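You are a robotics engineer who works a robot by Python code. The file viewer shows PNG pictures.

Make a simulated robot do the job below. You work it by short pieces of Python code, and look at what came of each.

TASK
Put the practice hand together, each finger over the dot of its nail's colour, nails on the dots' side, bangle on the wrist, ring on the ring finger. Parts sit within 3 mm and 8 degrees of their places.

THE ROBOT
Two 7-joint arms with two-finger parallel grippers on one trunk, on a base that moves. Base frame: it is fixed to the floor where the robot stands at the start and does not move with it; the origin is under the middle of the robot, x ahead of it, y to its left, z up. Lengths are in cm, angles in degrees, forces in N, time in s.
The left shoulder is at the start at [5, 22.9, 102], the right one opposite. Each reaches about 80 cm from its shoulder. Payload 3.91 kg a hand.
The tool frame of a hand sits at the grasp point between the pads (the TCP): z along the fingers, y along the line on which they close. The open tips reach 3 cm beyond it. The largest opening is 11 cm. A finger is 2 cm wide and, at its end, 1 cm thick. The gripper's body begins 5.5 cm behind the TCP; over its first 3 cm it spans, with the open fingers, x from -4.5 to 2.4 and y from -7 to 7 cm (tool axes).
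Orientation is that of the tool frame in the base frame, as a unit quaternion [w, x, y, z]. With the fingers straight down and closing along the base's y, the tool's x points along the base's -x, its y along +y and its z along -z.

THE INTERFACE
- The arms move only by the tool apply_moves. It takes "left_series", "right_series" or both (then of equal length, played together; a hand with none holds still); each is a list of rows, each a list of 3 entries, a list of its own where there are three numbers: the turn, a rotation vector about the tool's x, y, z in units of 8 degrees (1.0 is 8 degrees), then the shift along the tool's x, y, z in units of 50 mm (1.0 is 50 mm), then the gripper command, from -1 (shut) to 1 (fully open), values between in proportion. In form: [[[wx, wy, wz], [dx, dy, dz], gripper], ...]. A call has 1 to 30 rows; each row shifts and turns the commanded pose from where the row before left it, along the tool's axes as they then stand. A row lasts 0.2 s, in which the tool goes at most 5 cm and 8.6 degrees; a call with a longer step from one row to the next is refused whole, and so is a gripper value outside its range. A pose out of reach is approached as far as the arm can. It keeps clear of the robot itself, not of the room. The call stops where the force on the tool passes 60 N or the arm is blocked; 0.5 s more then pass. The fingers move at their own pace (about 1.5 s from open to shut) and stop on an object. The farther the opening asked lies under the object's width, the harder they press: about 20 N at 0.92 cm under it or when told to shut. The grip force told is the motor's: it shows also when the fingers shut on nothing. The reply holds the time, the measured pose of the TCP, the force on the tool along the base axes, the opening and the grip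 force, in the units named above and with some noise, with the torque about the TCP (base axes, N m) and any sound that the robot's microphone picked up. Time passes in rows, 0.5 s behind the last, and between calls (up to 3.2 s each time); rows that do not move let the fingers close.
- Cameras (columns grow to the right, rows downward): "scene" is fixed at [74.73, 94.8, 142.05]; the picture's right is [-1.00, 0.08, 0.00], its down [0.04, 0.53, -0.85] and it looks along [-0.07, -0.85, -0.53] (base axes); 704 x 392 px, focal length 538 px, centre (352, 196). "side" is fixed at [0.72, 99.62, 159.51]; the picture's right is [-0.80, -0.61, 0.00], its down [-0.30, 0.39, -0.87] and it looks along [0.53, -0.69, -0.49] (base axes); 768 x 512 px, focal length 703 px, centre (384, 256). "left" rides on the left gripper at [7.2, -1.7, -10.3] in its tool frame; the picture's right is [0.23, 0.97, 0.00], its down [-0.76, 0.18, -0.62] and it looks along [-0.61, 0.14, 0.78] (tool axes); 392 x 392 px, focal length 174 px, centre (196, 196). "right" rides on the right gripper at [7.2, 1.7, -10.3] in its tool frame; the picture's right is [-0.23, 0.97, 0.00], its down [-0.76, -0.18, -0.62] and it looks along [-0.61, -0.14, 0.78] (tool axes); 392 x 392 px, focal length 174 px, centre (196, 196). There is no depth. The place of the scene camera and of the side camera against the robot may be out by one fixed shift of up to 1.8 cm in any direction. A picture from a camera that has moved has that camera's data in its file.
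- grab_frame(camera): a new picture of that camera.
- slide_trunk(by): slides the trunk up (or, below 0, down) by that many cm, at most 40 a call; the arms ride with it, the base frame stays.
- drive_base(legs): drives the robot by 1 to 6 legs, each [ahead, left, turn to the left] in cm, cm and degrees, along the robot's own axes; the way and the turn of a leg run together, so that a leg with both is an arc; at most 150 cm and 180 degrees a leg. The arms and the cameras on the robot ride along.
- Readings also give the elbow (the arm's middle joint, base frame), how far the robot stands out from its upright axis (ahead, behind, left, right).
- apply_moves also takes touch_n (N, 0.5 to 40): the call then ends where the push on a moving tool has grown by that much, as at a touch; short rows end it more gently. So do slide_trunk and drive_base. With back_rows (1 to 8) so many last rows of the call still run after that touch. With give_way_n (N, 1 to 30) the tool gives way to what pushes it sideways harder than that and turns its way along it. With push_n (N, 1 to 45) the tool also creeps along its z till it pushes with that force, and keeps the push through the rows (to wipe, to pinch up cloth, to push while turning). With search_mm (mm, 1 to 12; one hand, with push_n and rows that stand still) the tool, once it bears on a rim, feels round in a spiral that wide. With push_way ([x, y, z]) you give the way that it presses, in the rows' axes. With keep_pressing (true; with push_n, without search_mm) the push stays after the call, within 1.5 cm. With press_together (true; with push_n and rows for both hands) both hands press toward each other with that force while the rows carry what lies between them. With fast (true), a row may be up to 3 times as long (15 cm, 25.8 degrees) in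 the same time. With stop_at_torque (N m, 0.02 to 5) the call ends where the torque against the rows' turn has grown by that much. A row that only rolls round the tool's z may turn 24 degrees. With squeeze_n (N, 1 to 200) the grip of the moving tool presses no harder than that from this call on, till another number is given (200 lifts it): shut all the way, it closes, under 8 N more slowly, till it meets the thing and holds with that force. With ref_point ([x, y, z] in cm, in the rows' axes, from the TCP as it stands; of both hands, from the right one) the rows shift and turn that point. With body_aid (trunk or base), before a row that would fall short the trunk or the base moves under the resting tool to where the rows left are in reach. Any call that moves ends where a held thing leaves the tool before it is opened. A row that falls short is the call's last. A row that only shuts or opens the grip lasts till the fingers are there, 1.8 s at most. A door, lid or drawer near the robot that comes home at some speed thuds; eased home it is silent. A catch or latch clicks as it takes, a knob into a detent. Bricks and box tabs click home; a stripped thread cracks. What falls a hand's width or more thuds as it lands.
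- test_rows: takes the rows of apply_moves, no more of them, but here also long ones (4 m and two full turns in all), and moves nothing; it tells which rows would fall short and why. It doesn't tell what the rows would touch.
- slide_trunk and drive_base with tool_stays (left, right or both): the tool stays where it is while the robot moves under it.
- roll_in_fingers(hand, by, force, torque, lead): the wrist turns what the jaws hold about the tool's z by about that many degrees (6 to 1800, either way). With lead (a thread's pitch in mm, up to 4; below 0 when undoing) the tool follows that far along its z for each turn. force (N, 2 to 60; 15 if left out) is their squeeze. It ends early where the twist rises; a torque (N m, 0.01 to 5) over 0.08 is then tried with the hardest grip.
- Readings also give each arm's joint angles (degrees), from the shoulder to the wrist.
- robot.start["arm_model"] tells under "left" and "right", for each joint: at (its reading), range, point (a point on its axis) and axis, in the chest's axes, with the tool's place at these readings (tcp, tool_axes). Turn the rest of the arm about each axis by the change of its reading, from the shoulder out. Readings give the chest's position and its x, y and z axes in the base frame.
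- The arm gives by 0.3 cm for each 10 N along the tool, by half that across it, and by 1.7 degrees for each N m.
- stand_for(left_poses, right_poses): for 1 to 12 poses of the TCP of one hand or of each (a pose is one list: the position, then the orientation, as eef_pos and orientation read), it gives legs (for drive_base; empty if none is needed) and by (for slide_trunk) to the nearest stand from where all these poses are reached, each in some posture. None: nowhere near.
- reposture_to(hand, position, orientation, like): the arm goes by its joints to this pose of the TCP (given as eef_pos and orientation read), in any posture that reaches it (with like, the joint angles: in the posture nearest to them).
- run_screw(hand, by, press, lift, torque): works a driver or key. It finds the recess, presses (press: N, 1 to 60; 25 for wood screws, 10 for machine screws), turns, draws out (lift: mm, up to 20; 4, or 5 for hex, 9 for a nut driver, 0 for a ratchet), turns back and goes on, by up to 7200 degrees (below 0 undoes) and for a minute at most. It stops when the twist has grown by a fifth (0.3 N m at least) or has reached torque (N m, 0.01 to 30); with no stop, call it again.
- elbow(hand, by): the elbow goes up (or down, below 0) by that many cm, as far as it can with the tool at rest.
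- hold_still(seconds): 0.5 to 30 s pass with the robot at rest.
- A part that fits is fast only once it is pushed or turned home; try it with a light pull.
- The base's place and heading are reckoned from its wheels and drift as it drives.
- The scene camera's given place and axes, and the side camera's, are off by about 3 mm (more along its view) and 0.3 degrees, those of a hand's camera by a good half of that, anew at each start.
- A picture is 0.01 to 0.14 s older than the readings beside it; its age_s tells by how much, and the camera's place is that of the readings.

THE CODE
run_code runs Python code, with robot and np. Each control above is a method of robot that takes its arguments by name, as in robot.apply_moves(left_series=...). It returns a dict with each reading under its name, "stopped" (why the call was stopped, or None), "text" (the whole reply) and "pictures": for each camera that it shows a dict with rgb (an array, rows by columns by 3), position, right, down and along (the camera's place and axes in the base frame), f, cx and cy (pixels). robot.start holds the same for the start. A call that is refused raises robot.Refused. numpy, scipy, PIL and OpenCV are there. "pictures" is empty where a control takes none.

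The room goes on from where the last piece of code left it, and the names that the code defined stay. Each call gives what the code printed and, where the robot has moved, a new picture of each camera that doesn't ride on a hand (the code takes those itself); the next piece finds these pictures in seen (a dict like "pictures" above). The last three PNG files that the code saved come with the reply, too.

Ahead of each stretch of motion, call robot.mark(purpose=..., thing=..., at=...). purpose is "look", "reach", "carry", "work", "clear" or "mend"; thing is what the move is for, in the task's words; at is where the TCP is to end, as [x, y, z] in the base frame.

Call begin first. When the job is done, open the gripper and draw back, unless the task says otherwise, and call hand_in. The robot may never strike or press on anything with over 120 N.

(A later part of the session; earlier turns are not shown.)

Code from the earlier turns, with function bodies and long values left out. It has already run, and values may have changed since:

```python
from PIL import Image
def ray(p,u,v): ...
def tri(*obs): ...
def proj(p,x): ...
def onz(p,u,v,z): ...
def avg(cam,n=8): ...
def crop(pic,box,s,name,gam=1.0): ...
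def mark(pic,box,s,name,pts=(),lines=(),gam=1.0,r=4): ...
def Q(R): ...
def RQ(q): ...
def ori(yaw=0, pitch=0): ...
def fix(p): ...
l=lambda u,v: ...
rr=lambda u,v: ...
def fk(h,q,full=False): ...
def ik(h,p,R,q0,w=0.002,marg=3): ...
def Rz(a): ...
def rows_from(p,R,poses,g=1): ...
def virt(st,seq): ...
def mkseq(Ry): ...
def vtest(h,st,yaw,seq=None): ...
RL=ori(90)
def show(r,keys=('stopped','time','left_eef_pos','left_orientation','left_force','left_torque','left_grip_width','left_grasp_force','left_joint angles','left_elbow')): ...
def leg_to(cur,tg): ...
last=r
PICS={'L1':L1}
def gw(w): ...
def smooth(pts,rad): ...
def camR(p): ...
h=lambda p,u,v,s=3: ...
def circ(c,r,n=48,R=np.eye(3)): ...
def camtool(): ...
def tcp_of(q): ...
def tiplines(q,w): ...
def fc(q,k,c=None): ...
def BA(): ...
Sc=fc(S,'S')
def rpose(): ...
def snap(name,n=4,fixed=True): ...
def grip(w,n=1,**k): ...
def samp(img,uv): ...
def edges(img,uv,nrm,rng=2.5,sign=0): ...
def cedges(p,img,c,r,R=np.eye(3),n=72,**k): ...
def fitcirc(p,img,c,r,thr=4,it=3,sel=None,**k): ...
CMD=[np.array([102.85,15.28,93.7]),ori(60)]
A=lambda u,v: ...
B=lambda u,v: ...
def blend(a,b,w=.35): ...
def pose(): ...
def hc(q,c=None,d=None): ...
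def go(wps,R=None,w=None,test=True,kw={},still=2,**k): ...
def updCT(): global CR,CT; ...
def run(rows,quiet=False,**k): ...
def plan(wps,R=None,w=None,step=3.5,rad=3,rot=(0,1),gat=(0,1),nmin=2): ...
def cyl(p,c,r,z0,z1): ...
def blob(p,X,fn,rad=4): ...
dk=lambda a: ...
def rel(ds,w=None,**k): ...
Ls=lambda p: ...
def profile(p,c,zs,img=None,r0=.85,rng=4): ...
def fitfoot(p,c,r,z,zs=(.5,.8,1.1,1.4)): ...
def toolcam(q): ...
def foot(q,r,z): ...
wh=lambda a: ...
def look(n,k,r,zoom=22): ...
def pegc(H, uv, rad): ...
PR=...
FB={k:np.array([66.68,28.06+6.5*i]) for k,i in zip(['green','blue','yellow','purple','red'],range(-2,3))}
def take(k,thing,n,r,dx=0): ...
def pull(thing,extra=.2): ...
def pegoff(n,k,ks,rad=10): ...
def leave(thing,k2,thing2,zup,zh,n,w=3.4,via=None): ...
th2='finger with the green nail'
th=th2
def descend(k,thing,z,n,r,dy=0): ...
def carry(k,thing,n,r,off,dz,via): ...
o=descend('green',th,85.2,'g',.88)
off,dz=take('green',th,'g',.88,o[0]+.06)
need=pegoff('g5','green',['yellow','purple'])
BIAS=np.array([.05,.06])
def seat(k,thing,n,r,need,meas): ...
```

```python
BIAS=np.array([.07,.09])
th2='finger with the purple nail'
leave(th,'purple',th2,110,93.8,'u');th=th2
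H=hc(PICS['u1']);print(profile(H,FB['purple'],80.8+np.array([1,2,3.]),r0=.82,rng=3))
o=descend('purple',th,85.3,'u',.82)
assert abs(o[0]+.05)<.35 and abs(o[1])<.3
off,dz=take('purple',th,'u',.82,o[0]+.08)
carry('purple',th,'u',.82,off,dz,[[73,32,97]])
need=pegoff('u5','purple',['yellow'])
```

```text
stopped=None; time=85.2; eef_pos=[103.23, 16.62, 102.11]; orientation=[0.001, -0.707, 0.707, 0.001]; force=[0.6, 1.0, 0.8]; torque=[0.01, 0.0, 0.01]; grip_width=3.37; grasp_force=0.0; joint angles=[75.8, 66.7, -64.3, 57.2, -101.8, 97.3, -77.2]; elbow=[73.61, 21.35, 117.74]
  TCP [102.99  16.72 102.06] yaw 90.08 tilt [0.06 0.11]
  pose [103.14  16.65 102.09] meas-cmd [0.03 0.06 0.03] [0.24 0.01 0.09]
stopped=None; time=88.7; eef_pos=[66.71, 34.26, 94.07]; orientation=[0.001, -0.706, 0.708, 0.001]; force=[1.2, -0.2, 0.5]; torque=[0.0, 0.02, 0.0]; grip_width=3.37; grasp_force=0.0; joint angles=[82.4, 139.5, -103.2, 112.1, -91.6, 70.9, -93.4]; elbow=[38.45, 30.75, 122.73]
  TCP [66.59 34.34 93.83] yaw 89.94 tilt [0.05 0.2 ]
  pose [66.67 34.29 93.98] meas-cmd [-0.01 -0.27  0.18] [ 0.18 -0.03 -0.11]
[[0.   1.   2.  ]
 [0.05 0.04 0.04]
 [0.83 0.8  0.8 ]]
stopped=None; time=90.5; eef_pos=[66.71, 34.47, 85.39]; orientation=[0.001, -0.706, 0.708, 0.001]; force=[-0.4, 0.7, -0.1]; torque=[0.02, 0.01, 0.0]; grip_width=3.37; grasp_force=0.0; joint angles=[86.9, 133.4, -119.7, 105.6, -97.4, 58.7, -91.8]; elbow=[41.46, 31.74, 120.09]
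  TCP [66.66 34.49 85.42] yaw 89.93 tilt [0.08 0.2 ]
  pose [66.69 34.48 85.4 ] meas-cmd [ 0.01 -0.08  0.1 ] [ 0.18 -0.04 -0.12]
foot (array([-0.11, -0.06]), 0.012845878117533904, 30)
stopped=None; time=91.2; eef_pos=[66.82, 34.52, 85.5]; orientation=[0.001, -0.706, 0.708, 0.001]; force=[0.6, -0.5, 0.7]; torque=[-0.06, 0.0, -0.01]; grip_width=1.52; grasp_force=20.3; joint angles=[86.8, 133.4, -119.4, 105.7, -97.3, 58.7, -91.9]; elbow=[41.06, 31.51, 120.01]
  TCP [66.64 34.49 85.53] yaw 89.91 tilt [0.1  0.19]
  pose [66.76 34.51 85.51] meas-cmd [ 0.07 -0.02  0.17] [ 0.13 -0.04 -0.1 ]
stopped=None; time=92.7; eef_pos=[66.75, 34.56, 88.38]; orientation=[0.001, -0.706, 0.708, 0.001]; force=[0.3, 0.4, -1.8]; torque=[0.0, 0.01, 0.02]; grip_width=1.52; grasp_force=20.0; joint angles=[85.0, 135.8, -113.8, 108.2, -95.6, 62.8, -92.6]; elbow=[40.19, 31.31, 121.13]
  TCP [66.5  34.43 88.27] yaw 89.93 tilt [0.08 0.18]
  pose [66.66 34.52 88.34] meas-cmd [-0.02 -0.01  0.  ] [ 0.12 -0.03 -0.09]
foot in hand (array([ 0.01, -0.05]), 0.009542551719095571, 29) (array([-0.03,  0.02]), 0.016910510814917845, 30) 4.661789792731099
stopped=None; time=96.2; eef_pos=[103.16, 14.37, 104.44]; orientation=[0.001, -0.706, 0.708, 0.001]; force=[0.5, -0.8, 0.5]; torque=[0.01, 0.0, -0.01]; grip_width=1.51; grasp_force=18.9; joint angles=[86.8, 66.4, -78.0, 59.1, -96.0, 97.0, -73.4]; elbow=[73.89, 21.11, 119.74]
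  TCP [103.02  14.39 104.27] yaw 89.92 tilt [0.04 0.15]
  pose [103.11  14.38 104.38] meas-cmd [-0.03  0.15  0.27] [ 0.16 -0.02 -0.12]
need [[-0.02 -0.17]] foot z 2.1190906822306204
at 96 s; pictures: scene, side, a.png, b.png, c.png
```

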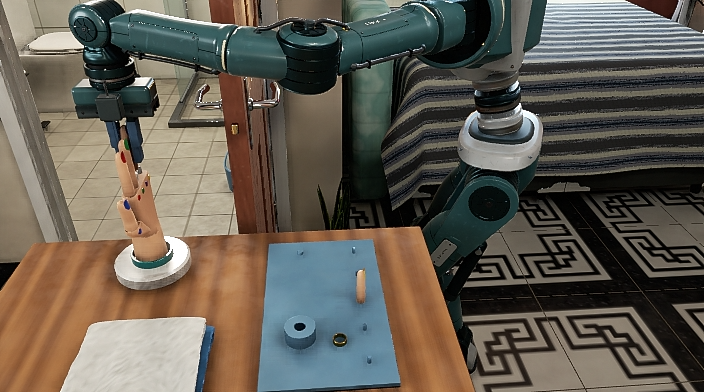

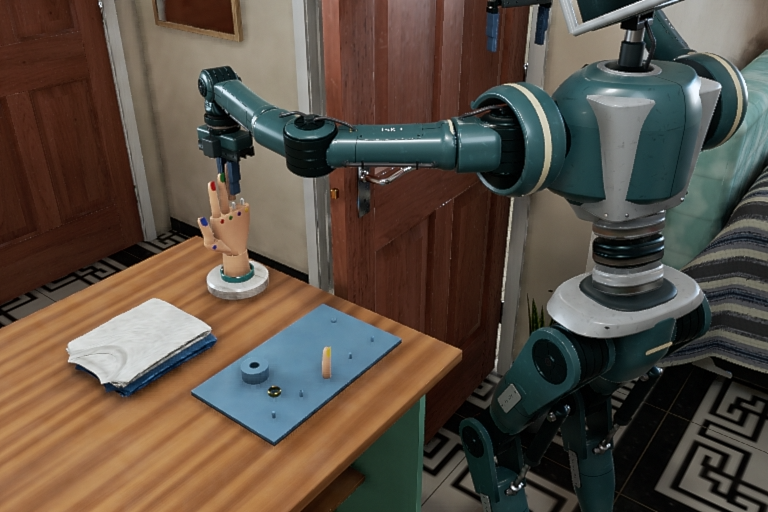

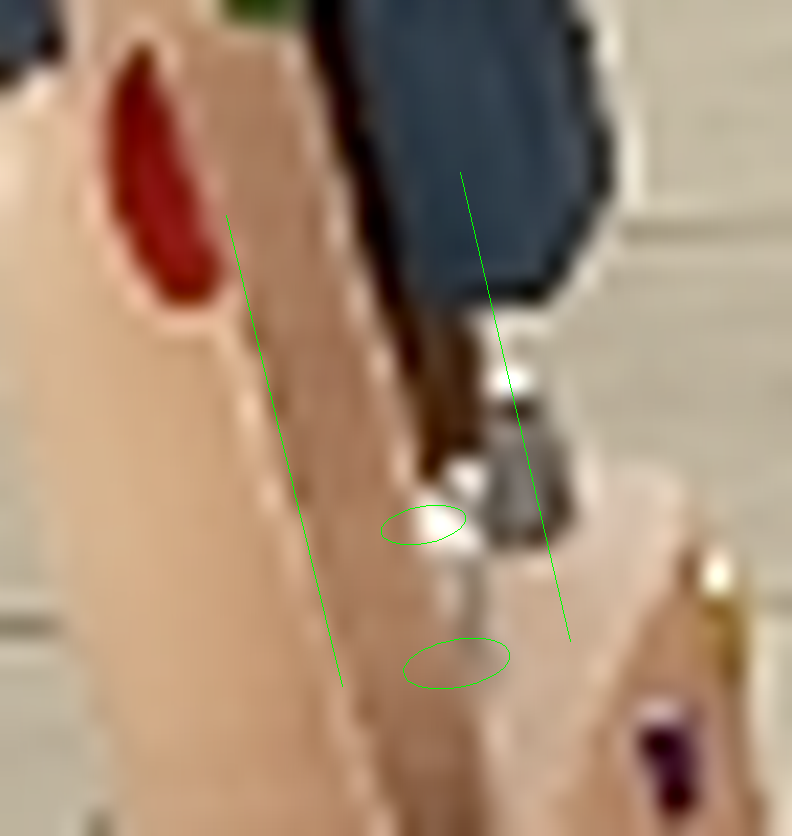

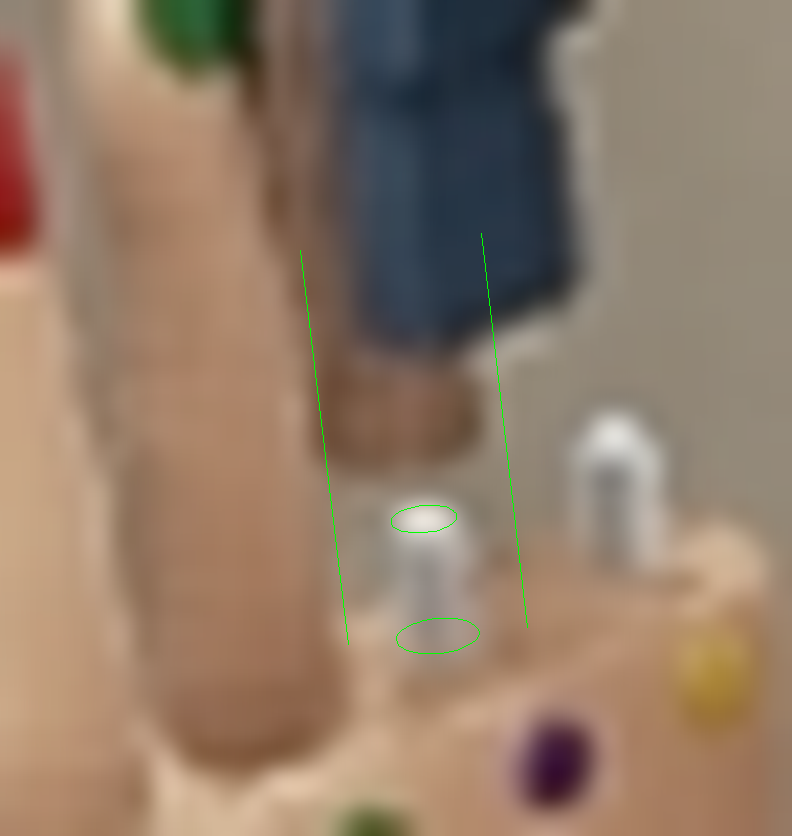

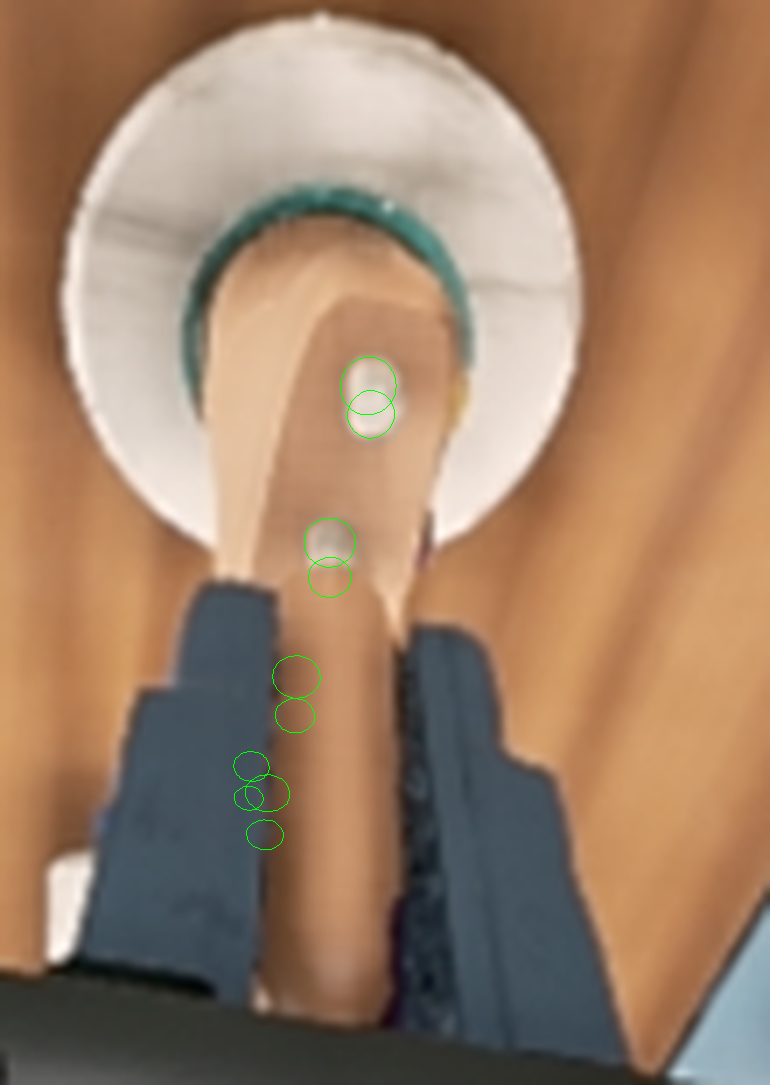

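```python
BIAS=np.array([.05,.04]);dz=4.6
if seat('purple',th,'u',.82,need,lambda n:pegoff(n,'purple',['yellow'],9)): f=pull(th,.27)
```

```text
pose [103.11  14.02 103.5 ] meas-cmd [ 0.05 -0.06  0.01] [ 0.13 -0.03 -0.07]
need [[0.05 0.18]] foot z 1.3033681428837838
stopped=stopped in row 8 (left hand): the force on the tool changed by as much as was asked; the commanded pose now lies on the row's line, as far along as the tool got; time=99.4; eef_pos=[103.15, 14.35, 102.23]; orientation=[0.002, -0.706, 0.708, 0.0]; force=[0.5, -0.3, 1.1]; torque=[-0.01, -0.04, 0.01]; grip_width=1.51; grasp_force=20.1; joint angles=[84.0, 66.7, -78.2, 60.0, -95.4, 94.1, -72.8]; elbow=[74.21, 21.19, 119.18]
  TCP [103.07  14.23 102.14] yaw 89.98 tilt [0.14 0.14]
['heard: snap', "stopped in row 8 (left hand): the force on the tool changed by as much as was asked; the commanded pose now lies on the row's line, as far along as the tool got"]
  pose [103.12  14.31 102.2 ] meas-cmd [0.04 0.11 0.31] [ 0.08 -0.14 -0.04]
need [[0.05 0.01]] foot z -0.0026882473403588847
['heard: pop']
  pose [103.16  14.2  102.63] meas-cmd [ 0.03 -0.11  0.11] [ 0.03 -0.08 -0.07]
pull [1.64, -0.85, -2.12] [0.8, 0.6, 0.1]
at 100 s; pictures: scene, side, a.png, b.png, c.png
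```

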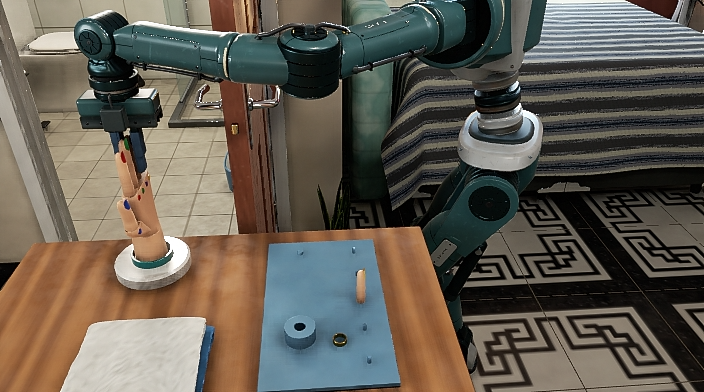

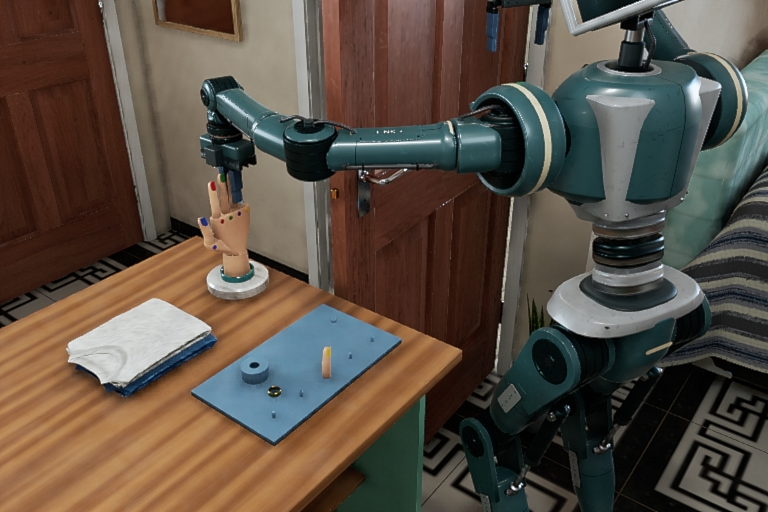

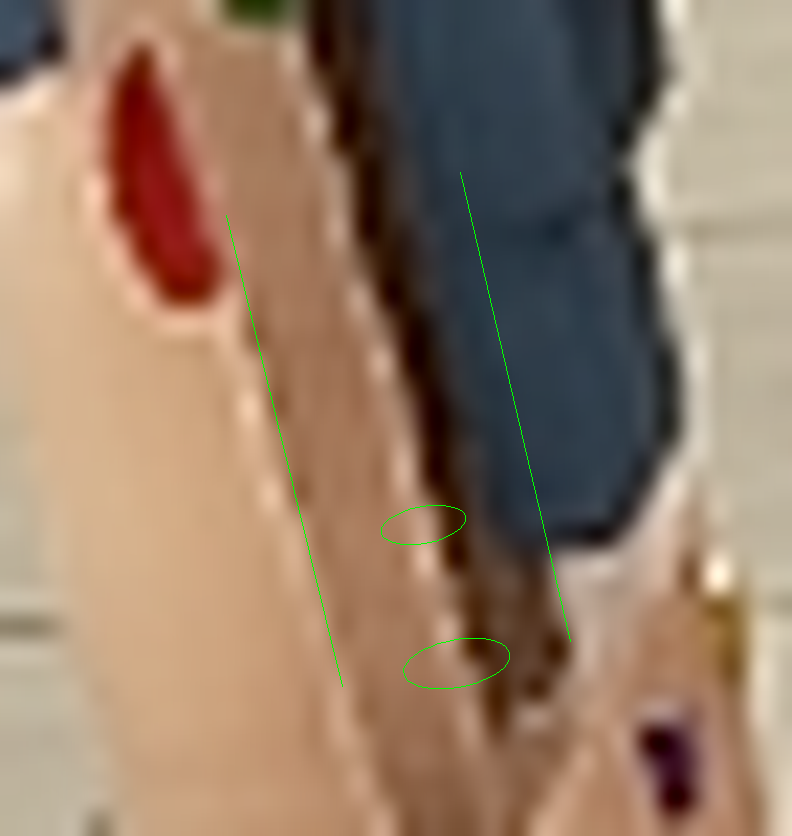

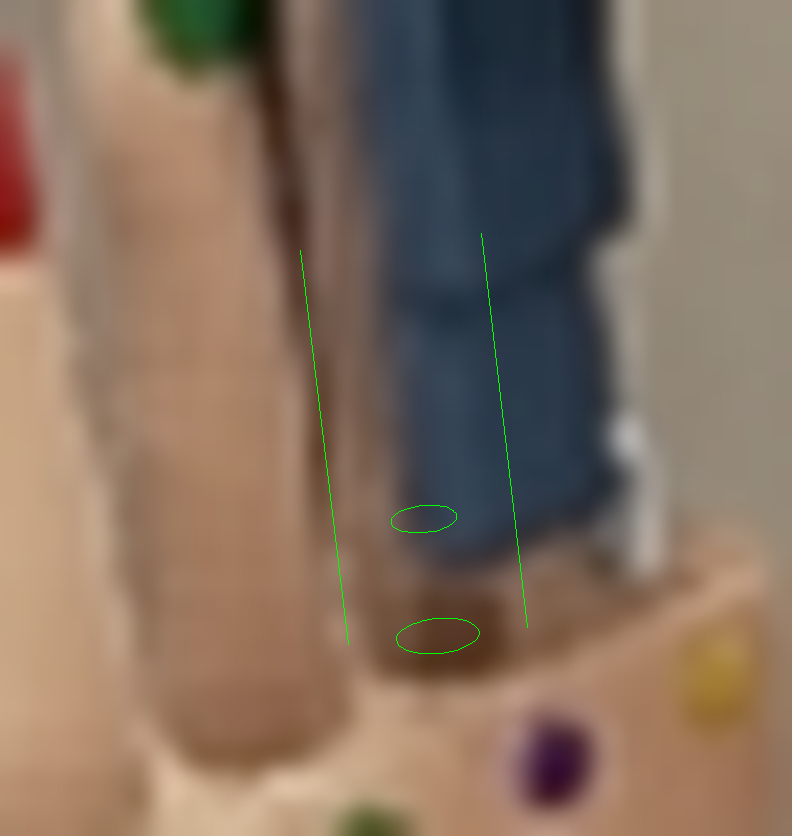

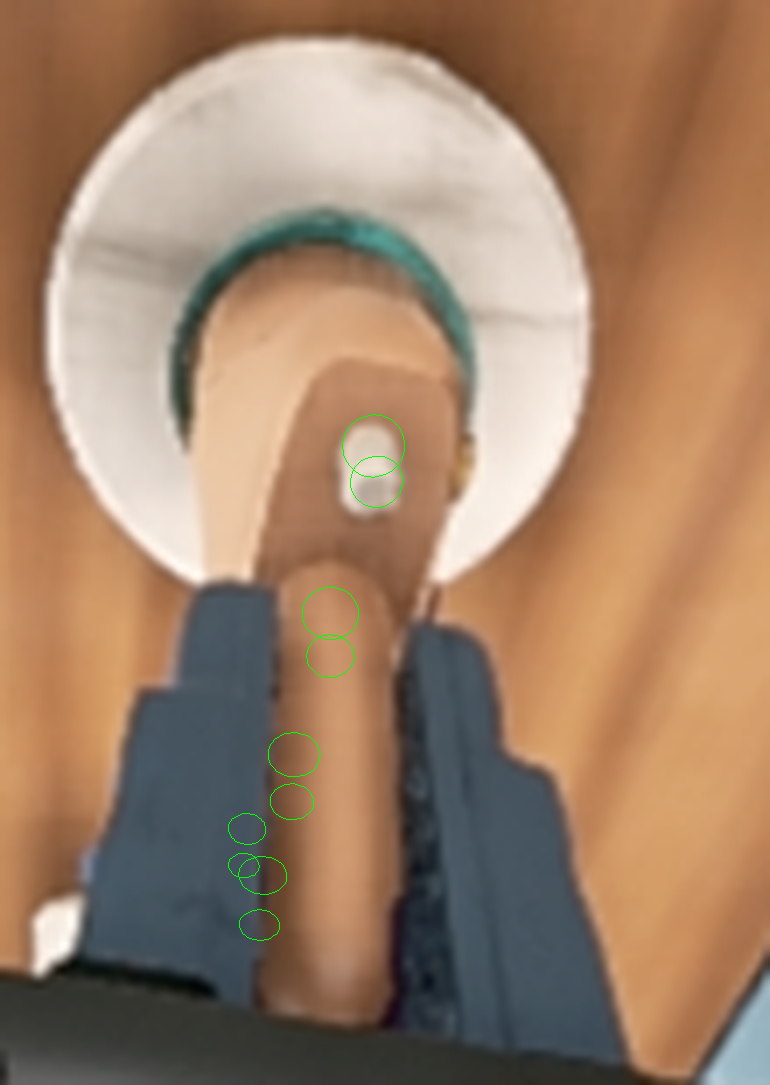

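```python
robot.mark(purpose='mend',thing=th,at=[103.12,14.31,102.2])
rel([[0,.03,.5],[0,.02,.55]],quiet=True)
snap('u8');d=pegoff('u8','purple',['yellow'],9)-[.05,.01]
assert np.linalg.norm(d)<.25
tot=pose()[0][2]-102.2+.28;m=int(np.ceil((tot-.25)/.25))
rel([[d[0]*.8,d[1]*.8,-.08],[0,0,-.17]]+[[0,0,-(tot-.25)/m]]*m,touch_n=8)
snap('u9');look('u9','purple',.82)
def pull(thing):
    robot.mark(purpose='work',thing=thing,at=(pose()[0]+[0,0,.1]).tolist())
    d=.1 if last['stopped'] else max(last['left_force'][2],0)*.05+.22
    rel([[0,0,d/2],[0,0,d/2],[0,0,0],[0,0,0]],quiet=True);print('pull',last['left_mean force'],last['left_force']);return last['left_mean force'][2]
if 'snap' in last['text']: f=pull(th)
```

```text
pose [103.05  14.44 103.55] meas-cmd [-0.08  0.13 -0.06] [ 0.11  0.01 -0.03]
need [[ 0.15 -0.16]] foot z 1.3511225972064977
stopped=None; time=103.1; eef_pos=[103.06, 14.12, 102.28]; orientation=[0.002, -0.706, 0.708, 0.0]; force=[-0.2, 0.9, 6.2]; torque=[0.09, 0.05, -0.01]; grip_width=1.51; grasp_force=19.8; joint angles=[83.8, 66.6, -77.9, 59.8, -95.6, 94.1, -72.9]; elbow=[73.97, 21.03, 119.16]
  TCP [103.01  14.23 102.21] yaw 89.98 tilt [0.17 0.15]
['heard: snap']
  pose [103.04  14.16 102.25] meas-cmd [-0.14 -0.07  0.3 ] [ 0.05 -0.13 -0.02]
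  pose [103.05  14.16 102.25] meas-cmd [-0.13 -0.06 -0.23] [ 0.04  0.01 -0.03]
pull [0.37, 0.28, -2.02] [0.2, 0.5, -2.3]
at 104 s; pictures: scene, side, a.png, b.png, c.png
```

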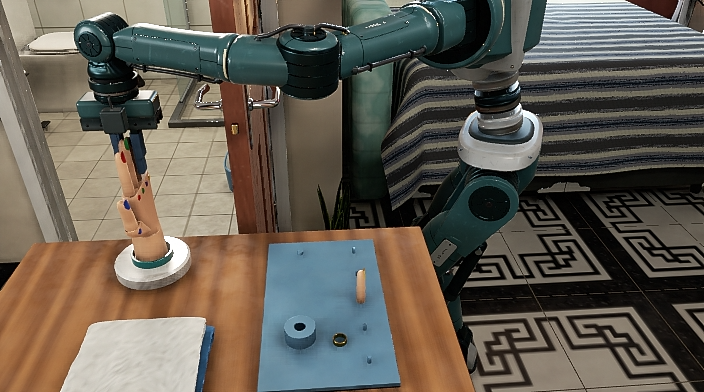

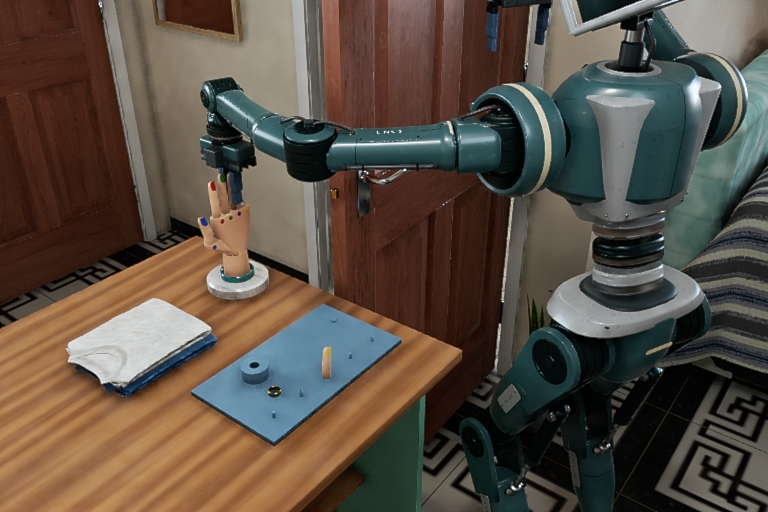

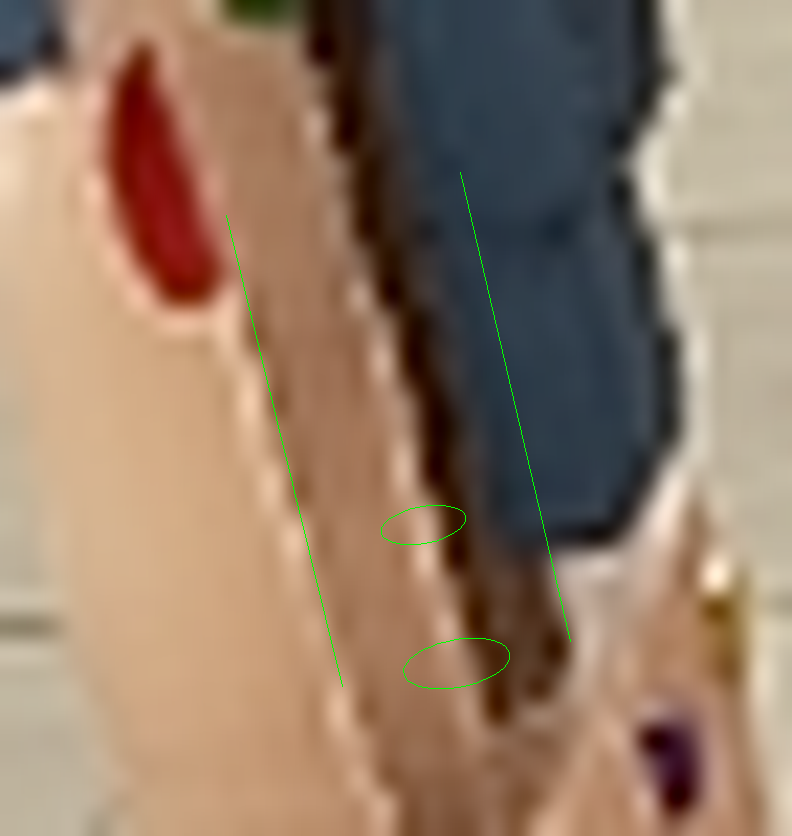

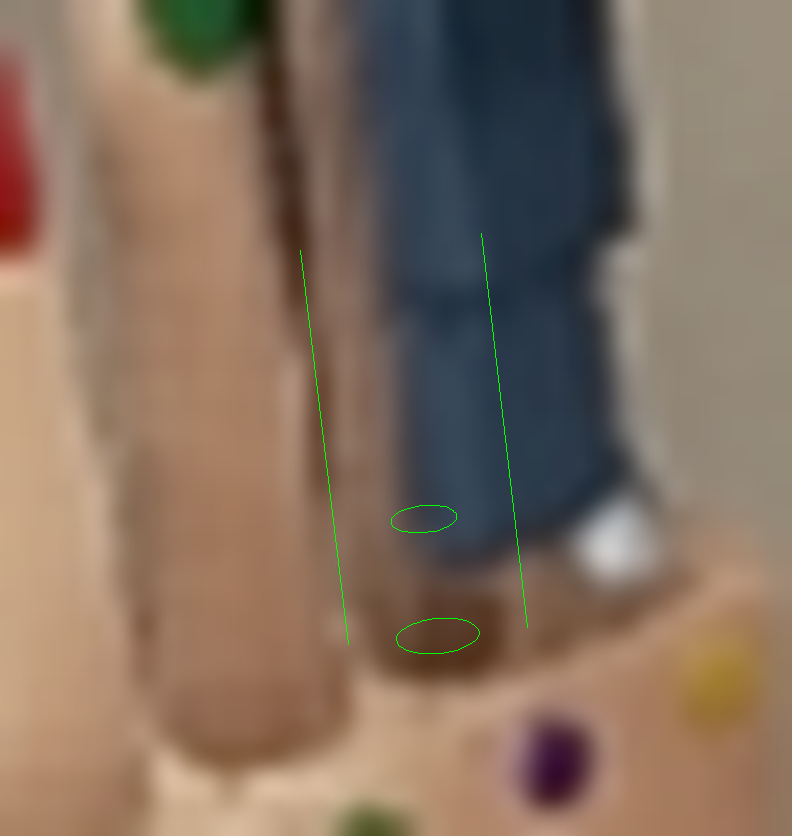

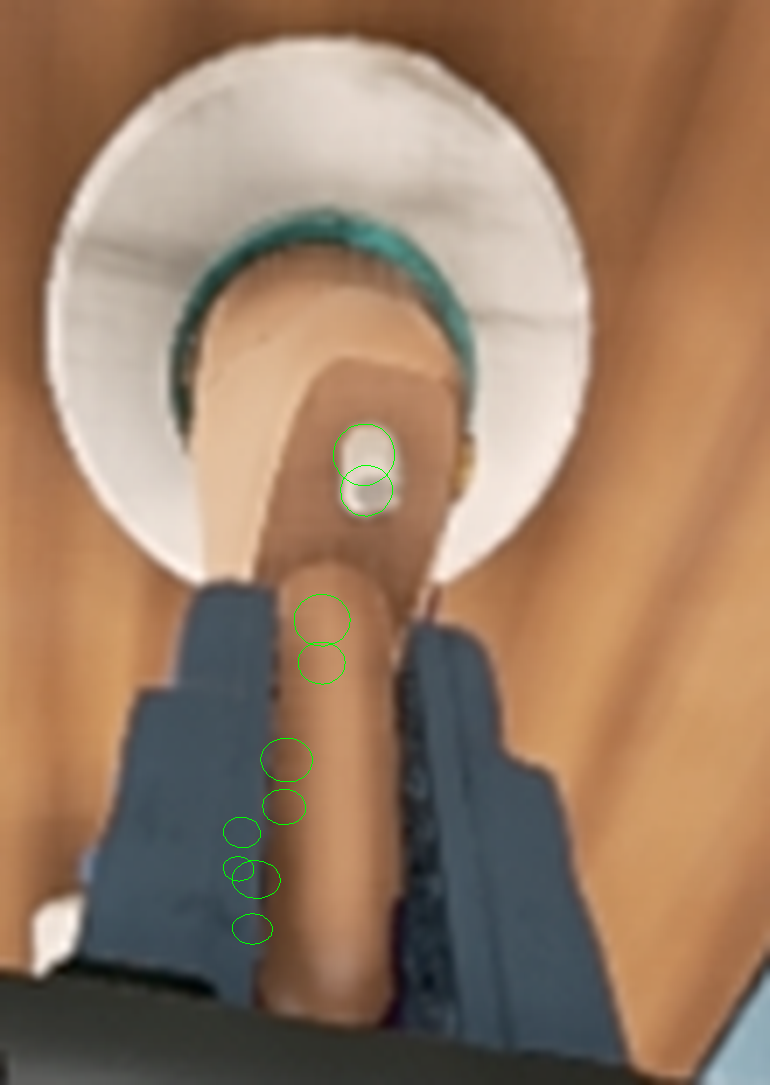

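```python
def basec(n):
    H=hc(PICS[n]);c0=np.array([103.1,15.4,82.0]);v0=proj(H,c0)[1]
    return fitcirc(H,H['rgbf'][...,2],c0,6.48,sign=-1,rng=3,sel=lambda e:(e[:,1]<v0+22)&(e[:,1]>5))
dd=[]
for n in('u5','u6','u7','u8','u9','g5','g6','g7'):
    H=hc(PICS[n]);b=basec(n);pg=onz(*pegc(H,proj(H,PR['yellow']+[0,0,.6]),9 if n[0]=='u' else 11),98.2);dd.append(pg[:2]-b[0][:2]);print(n,b,dd[-1])
DB=np.mean(dd[:5],0)
def baseoff(n):
    H=hc(PICS[n]);t,R=H['T'];ft=t+R@RL.T@np.r_[off,-dz];e=basec(n)[0][:2]+DB-ft[:2];print('need',e,'foot z',ft[2]-97.6);return e
th2='finger with the yellow nail'
leave(th,'yellow',th2,110,93,'y');th=th2
o=descend('yellow',th,85.0,'y',.78)
assert abs(o[0]+.05)<.35 and abs(o[1])<.3
off,dz=take('yellow',th,'y',.78,o[0]+.08)
carry('yellow',th,'y',.78,off,dz,[[76,26,97]])
need=baseoff('y5')
```

```text
u5 (array([103. ,  15.3,  82. ]), np.float64(6.512), 0.015, 52) [ 0.06 -3.36]
u6 (array([103.07,  15.29,  82.  ]), np.float64(6.528), 0.013, 52) [ 0.06 -3.36]
u7 (array([103.12,  15.43,  82.  ]), np.float64(6.496), 0.017, 50) [ 0.04 -3.37]
u8 (array([103.14,  15.4 ,  82.  ]), np.float64(6.498), 0.017, 51) [ 0.04 -3.39]
u9 (array([103.04,  15.3 ,  82.  ]), np.float64(6.508), 0.013, 51) [ 0.03 -3.36]
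g5 (array([103.07,  15.37,  82.  ]), np.float64(6.506), 0.012, 50) [ 0.05 -3.37]
g6 (array([102.99,  15.43,  82.  ]), np.float64(6.496), 0.012, 49) [ 0.04 -3.37]
g7 (array([103.15,  15.44,  82.  ]), np.float64(6.507), 0.001, 49) [ 0.06 -3.4 ]
stopped=None; time=104.8; eef_pos=[103.14, 14.1, 102.28]; orientation=[0.001, -0.706, 0.708, 0.001]; force=[-0.3, -0.8, -0.7]; torque=[-0.01, -0.02, -0.03]; grip_width=3.39; grasp_force=0.2; joint angles=[83.9, 66.6, -77.9, 59.8, -95.6, 94.4, -72.9]; elbow=[73.97, 21.03, 119.16]
  TCP [103.07  14.34 102.38] yaw 89.96 tilt [0.03 0.19]
  pose [103.11  14.18 102.31] meas-cmd [-0.02 -0.02 -0.08] [ 0.06  0.01 -0.02]
stopped=None; time=108.3; eef_pos=[66.86, 27.87, 93.03]; orientation=[0.001, 0.71, -0.704, 0.001]; force=[0.6, 0.0, 0.3]; torque=[0.01, 0.0, 0.0]; grip_width=3.39; grasp_force=0.0; joint angles=[90.7, 140.3, -107.5, 123.6, -100.0, 76.2, -80.6]; elbow=[37.78, 30.42, 119.7]
  TCP [66.86 27.8  93.02] yaw 90.43 tilt [-0.14 -0.13]
  pose [66.86 27.85 93.03] meas-cmd [ 0.18 -0.21  0.03] [-0.15  0.07  0.46]
stopped=None; time=110.0; eef_pos=[66.85, 27.88, 84.88]; orientation=[0.0, 0.71, -0.704, 0.001]; force=[-0.1, 0.5, 0.1]; torque=[0.03, 0.01, 0.03]; grip_width=3.39; grasp_force=0.1; joint angles=[87.2, 131.8, -123.4, 116.5, -105.7, 57.7, -76.4]; elbow=[41.92, 31.88, 120.36]
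  TCP [66.8  27.94 85.11] yaw 90.40 tilt [-0.09 -0.04]
  pose [66.83 27.9  84.96] meas-cmd [ 0.15 -0.16 -0.04] [-0.06  0.    0.45]
foot (array([-0.2 , -0.01]), 0.0072612323251082245, 29)
stopped=None; time=110.7; eef_pos=[66.64, 27.94, 85.08]; orientation=[0.001, 0.708, -0.707, 0.0]; force=[-0.4, 0.1, 0.5]; torque=[0.02, 0.0, -0.01]; grip_width=1.51; grasp_force=19.8; joint angles=[86.9, 132.1, -123.2, 116.8, -105.7, 57.7, -76.8]; elbow=[41.84, 31.52, 120.62]
  TCP [66.52 28.02 85.11] yaw 90.17 tilt [-0.17  0.04]
  pose [66.6  27.97 85.09] meas-cmd [-0.02 -0.03  0.11] [-0.01  0.13  0.01]
stopped=None; time=112.1; eef_pos=[66.56, 27.9, 88.24]; orientation=[0.0, 0.708, -0.707, 0.0]; force=[0.4, 0.5, -0.8]; torque=[-0.01, -0.04, -0.04]; grip_width=1.51; grasp_force=20.2; joint angles=[84.1, 135.4, -115.7, 120.4, -102.3, 62.3, -78.4]; elbow=[40.36, 31.32, 121.54]
  TCP [66.35 28.03 88.24] yaw 90.14 tilt [-0.13 -0.08]
  pose [66.48 27.95 88.24] meas-cmd [-0.13 -0.04  0.21] [-0.02  0.03 -0.01]
foot in hand (array([ 0.01, -0.01]), 0.012878728546681373, 29) (array([-0.05,  0.11]), 0.02168559150079069, 28) 4.241353602297664
stopped=None; time=115.3; eef_pos=[103.24, 12.02, 103.63]; orientation=[0.0, 0.708, -0.707, 0.0]; force=[0.0, -0.1, 0.2]; torque=[0.02, 0.02, -0.01]; grip_width=1.51; grasp_force=20.1; joint angles=[90.1, 65.4, -85.2, 61.2, -92.3, 94.3, -69.7]; elbow=[74.37, 20.34, 120.7]
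  TCP [103.08  12.13 103.59] yaw 90.09 tilt [-0.  0.]
  pose [103.19  12.06 103.62] meas-cmd [ 0.03  0.22 -0.07] [0.   0.   0.08]
need [ 0.07 -0.27] foot z 1.7754894767801375
at 115 s; pictures: scene, side, a.png, b.png, c.png
```

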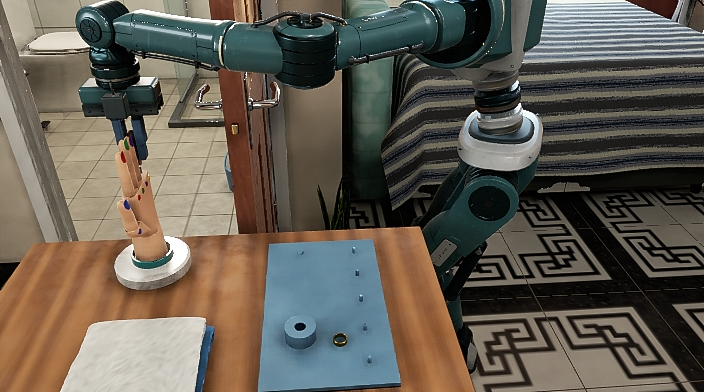

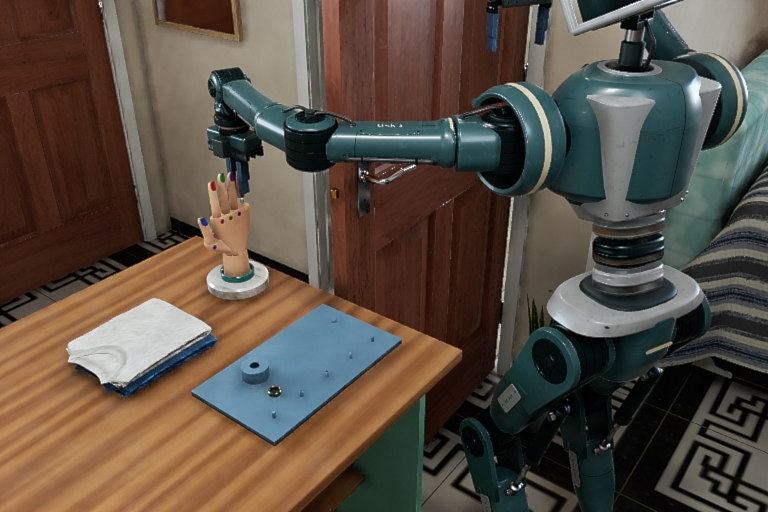

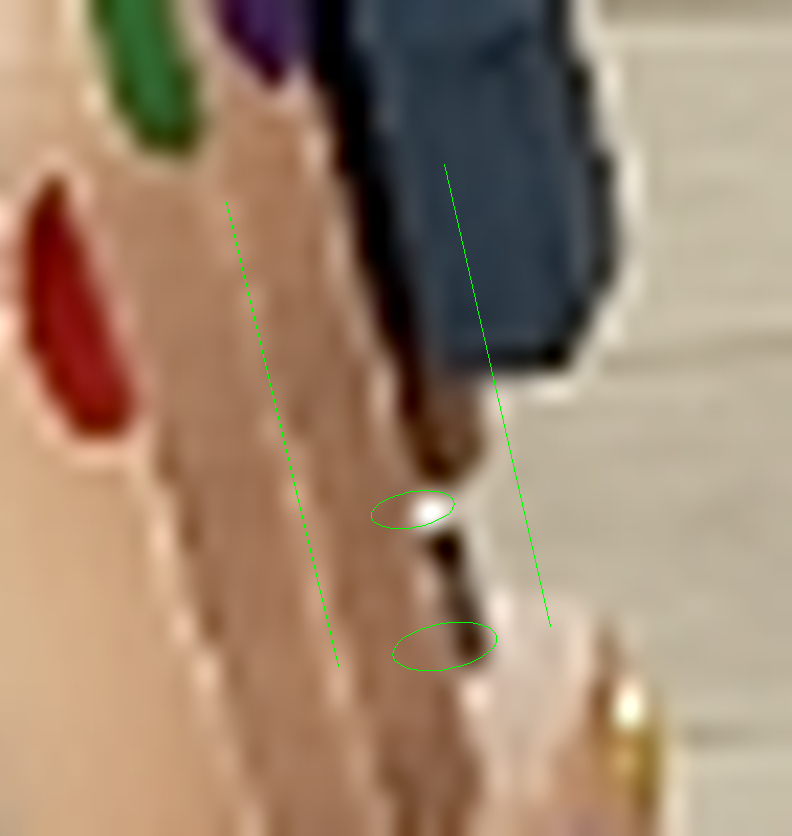

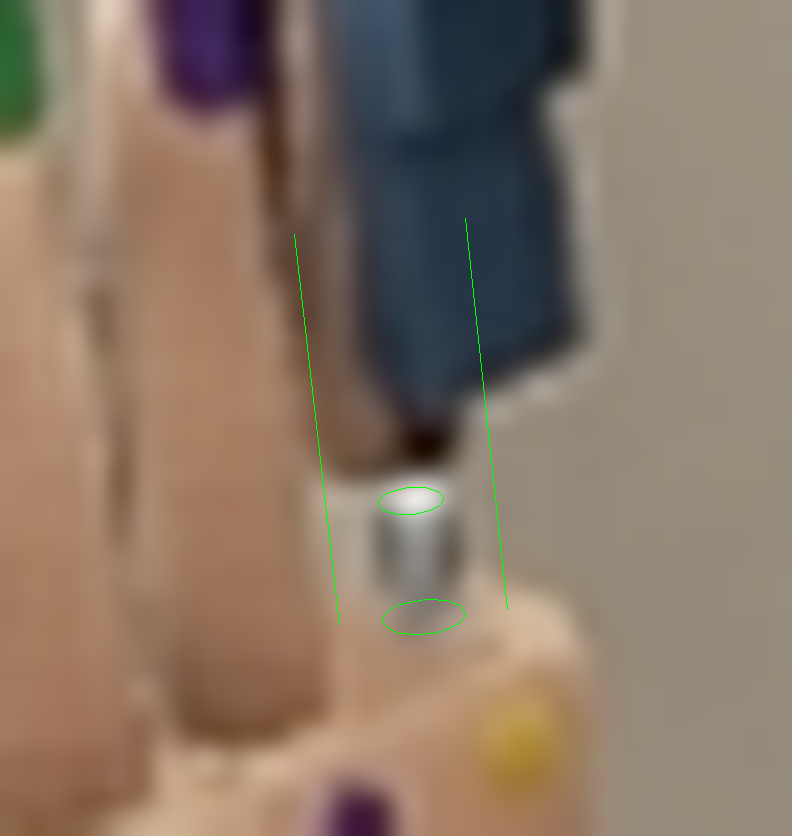

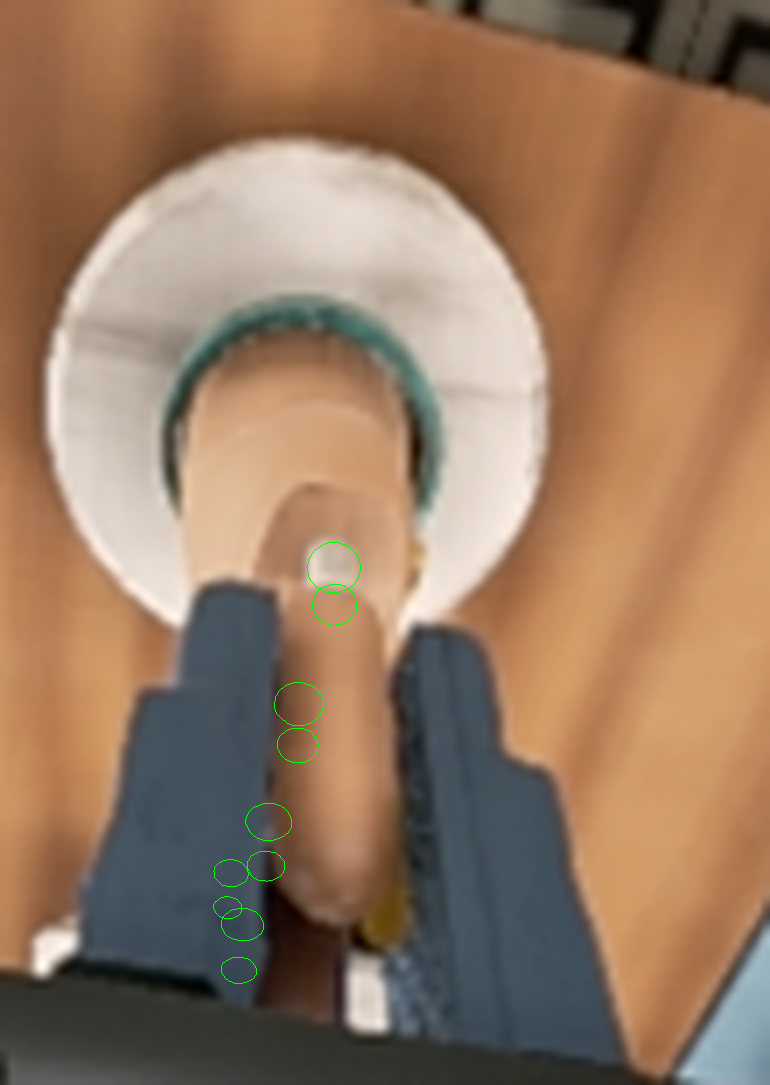

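```python
BIAS=np.array([.05,.02])
if seat('yellow',th,'y',.78,BIAS+.75*(need-BIAS),baseoff): f=pull(th)
```

```text
pose [103.08  11.77 103.28] meas-cmd [-0.1   0.06 -0.05] [-0.05  0.03  0.06]
need [0.07 0.07] foot z 1.4413950693032689
stopped=None; time=118.0; eef_pos=[103.19, 11.73, 101.72]; orientation=[-0.002, 0.709, -0.705, -0.001]; force=[0.5, 3.7, 5.5]; torque=[0.14, 0.05, 0.0]; grip_width=1.51; grasp_force=19.8; joint angles=[87.8, 65.3, -85.5, 61.8, -92.2, 91.8, -68.9]; elbow=[74.23, 20.21, 120.04]
  TCP [103.09  11.79 101.72] yaw 90.12 tilt [0.03 0.2 ]
['heard: snap']
  pose [103.15  11.75 101.72] meas-cmd [-0.01 -0.03  0.15] [ 0.23 -0.06  0.19]
need [ 0.11 -0.01] foot z -0.1220412886716673
  pose [103.15  11.71 101.72] meas-cmd [-0.01 -0.07 -0.35] [0.31 0.11 0.08]
pull [0.92, 3.61, -2.53] [0.8, 3.1, -2.5]
at 119 s; pictures: scene, side, a.png, b.png, c.png
```

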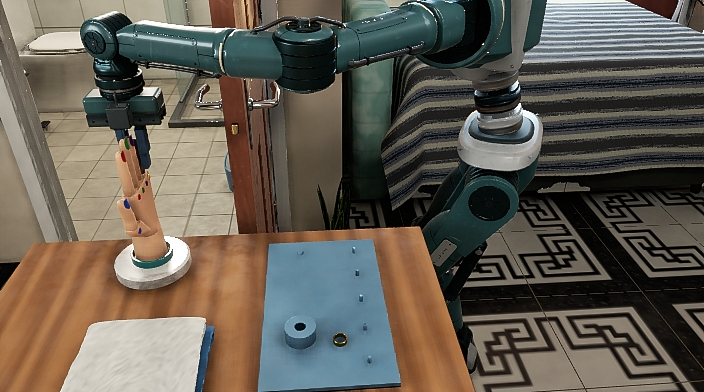

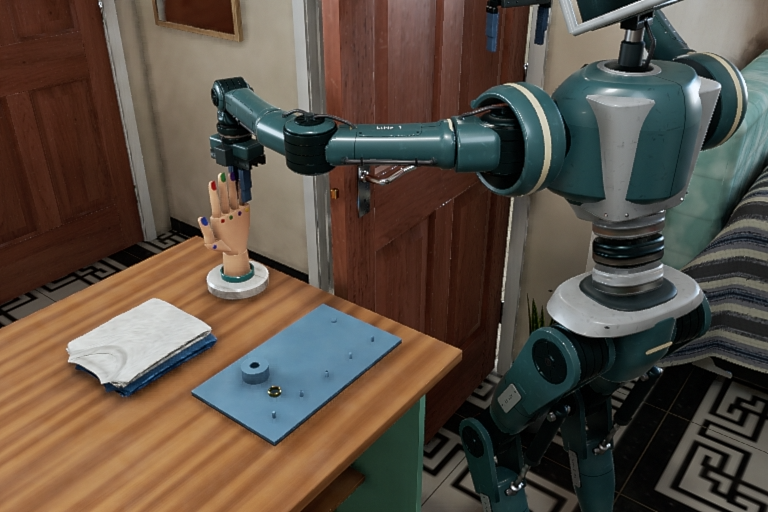

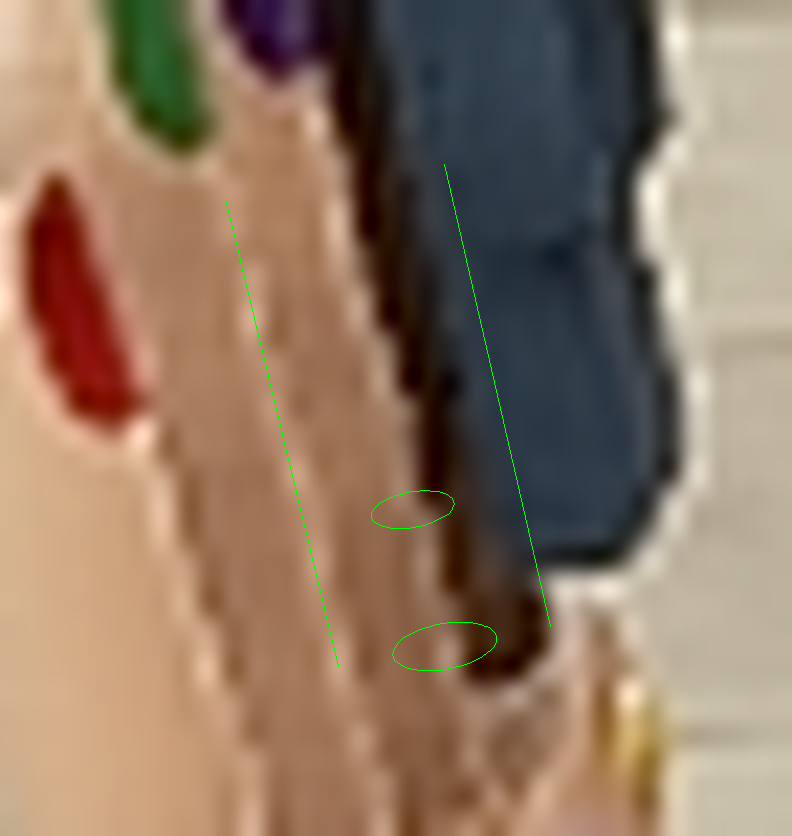

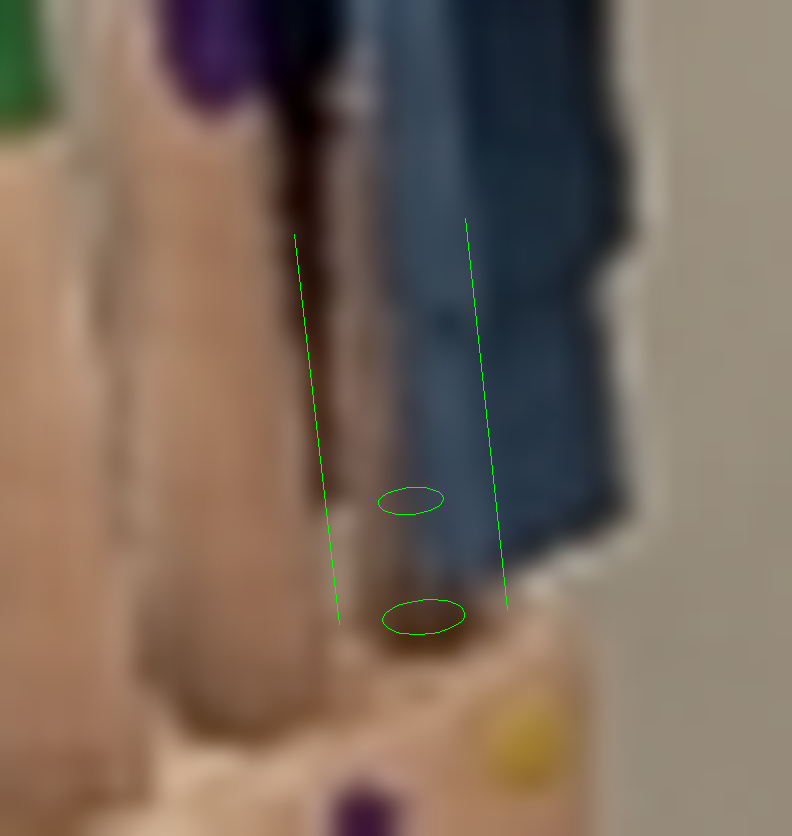

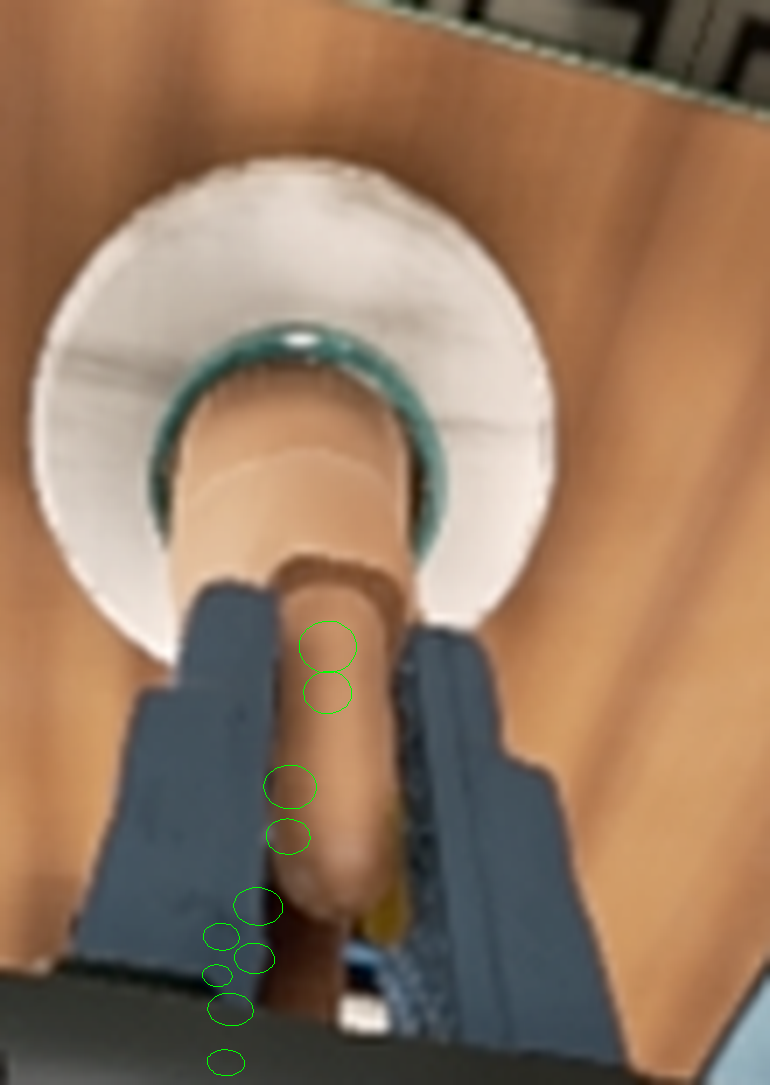

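```python
rc,e=tri((hc(PICS['p1']),165+634/10,85+525/10),(hc(PICS['p2']),140+782/8,100+418/8),(hc(PICS['r1']),120+295/6,40+268/6),(Sc,240+599/6,200+831/6));print(rc,e)
ims=[]
for n in('r2','u2','r1','p2'):
    H=hc(PICS[n]);u,v=proj(H,rc).astype(int)
    mark(H,(u-22,v-22,u+22,v+22),12,'t.png',lines=[circ(rc,1.15),circ(rc,.9)],gam=.7);ims.append(np.array(Image.open('t.png')))
Y=PICS['y7']
for p in(fc(Y['S'],'S'),fc(Y['D'],'D')):
    u,v=proj(p,rc).astype(int);mark(p,(u-12,v-12,u+12,v+12),22,'t.png',lines=[circ(rc,1.15),circ([*rc[:2],80.82],1.15)],gam=.7);ims.append(np.array(Image.open('t.png')))
import os;os.remove('t.png')
Image.fromarray(np.vstack([np.hstack(ims[:3]),np.hstack(ims[3:])])).save('a.png')
```

```text
[70.71 36.8  81.49] [0.05152238058054968, 0.043636423390977064, 0.10200002810346029, 0.04683044562029046]
at 119 s; pictures: a.png
```

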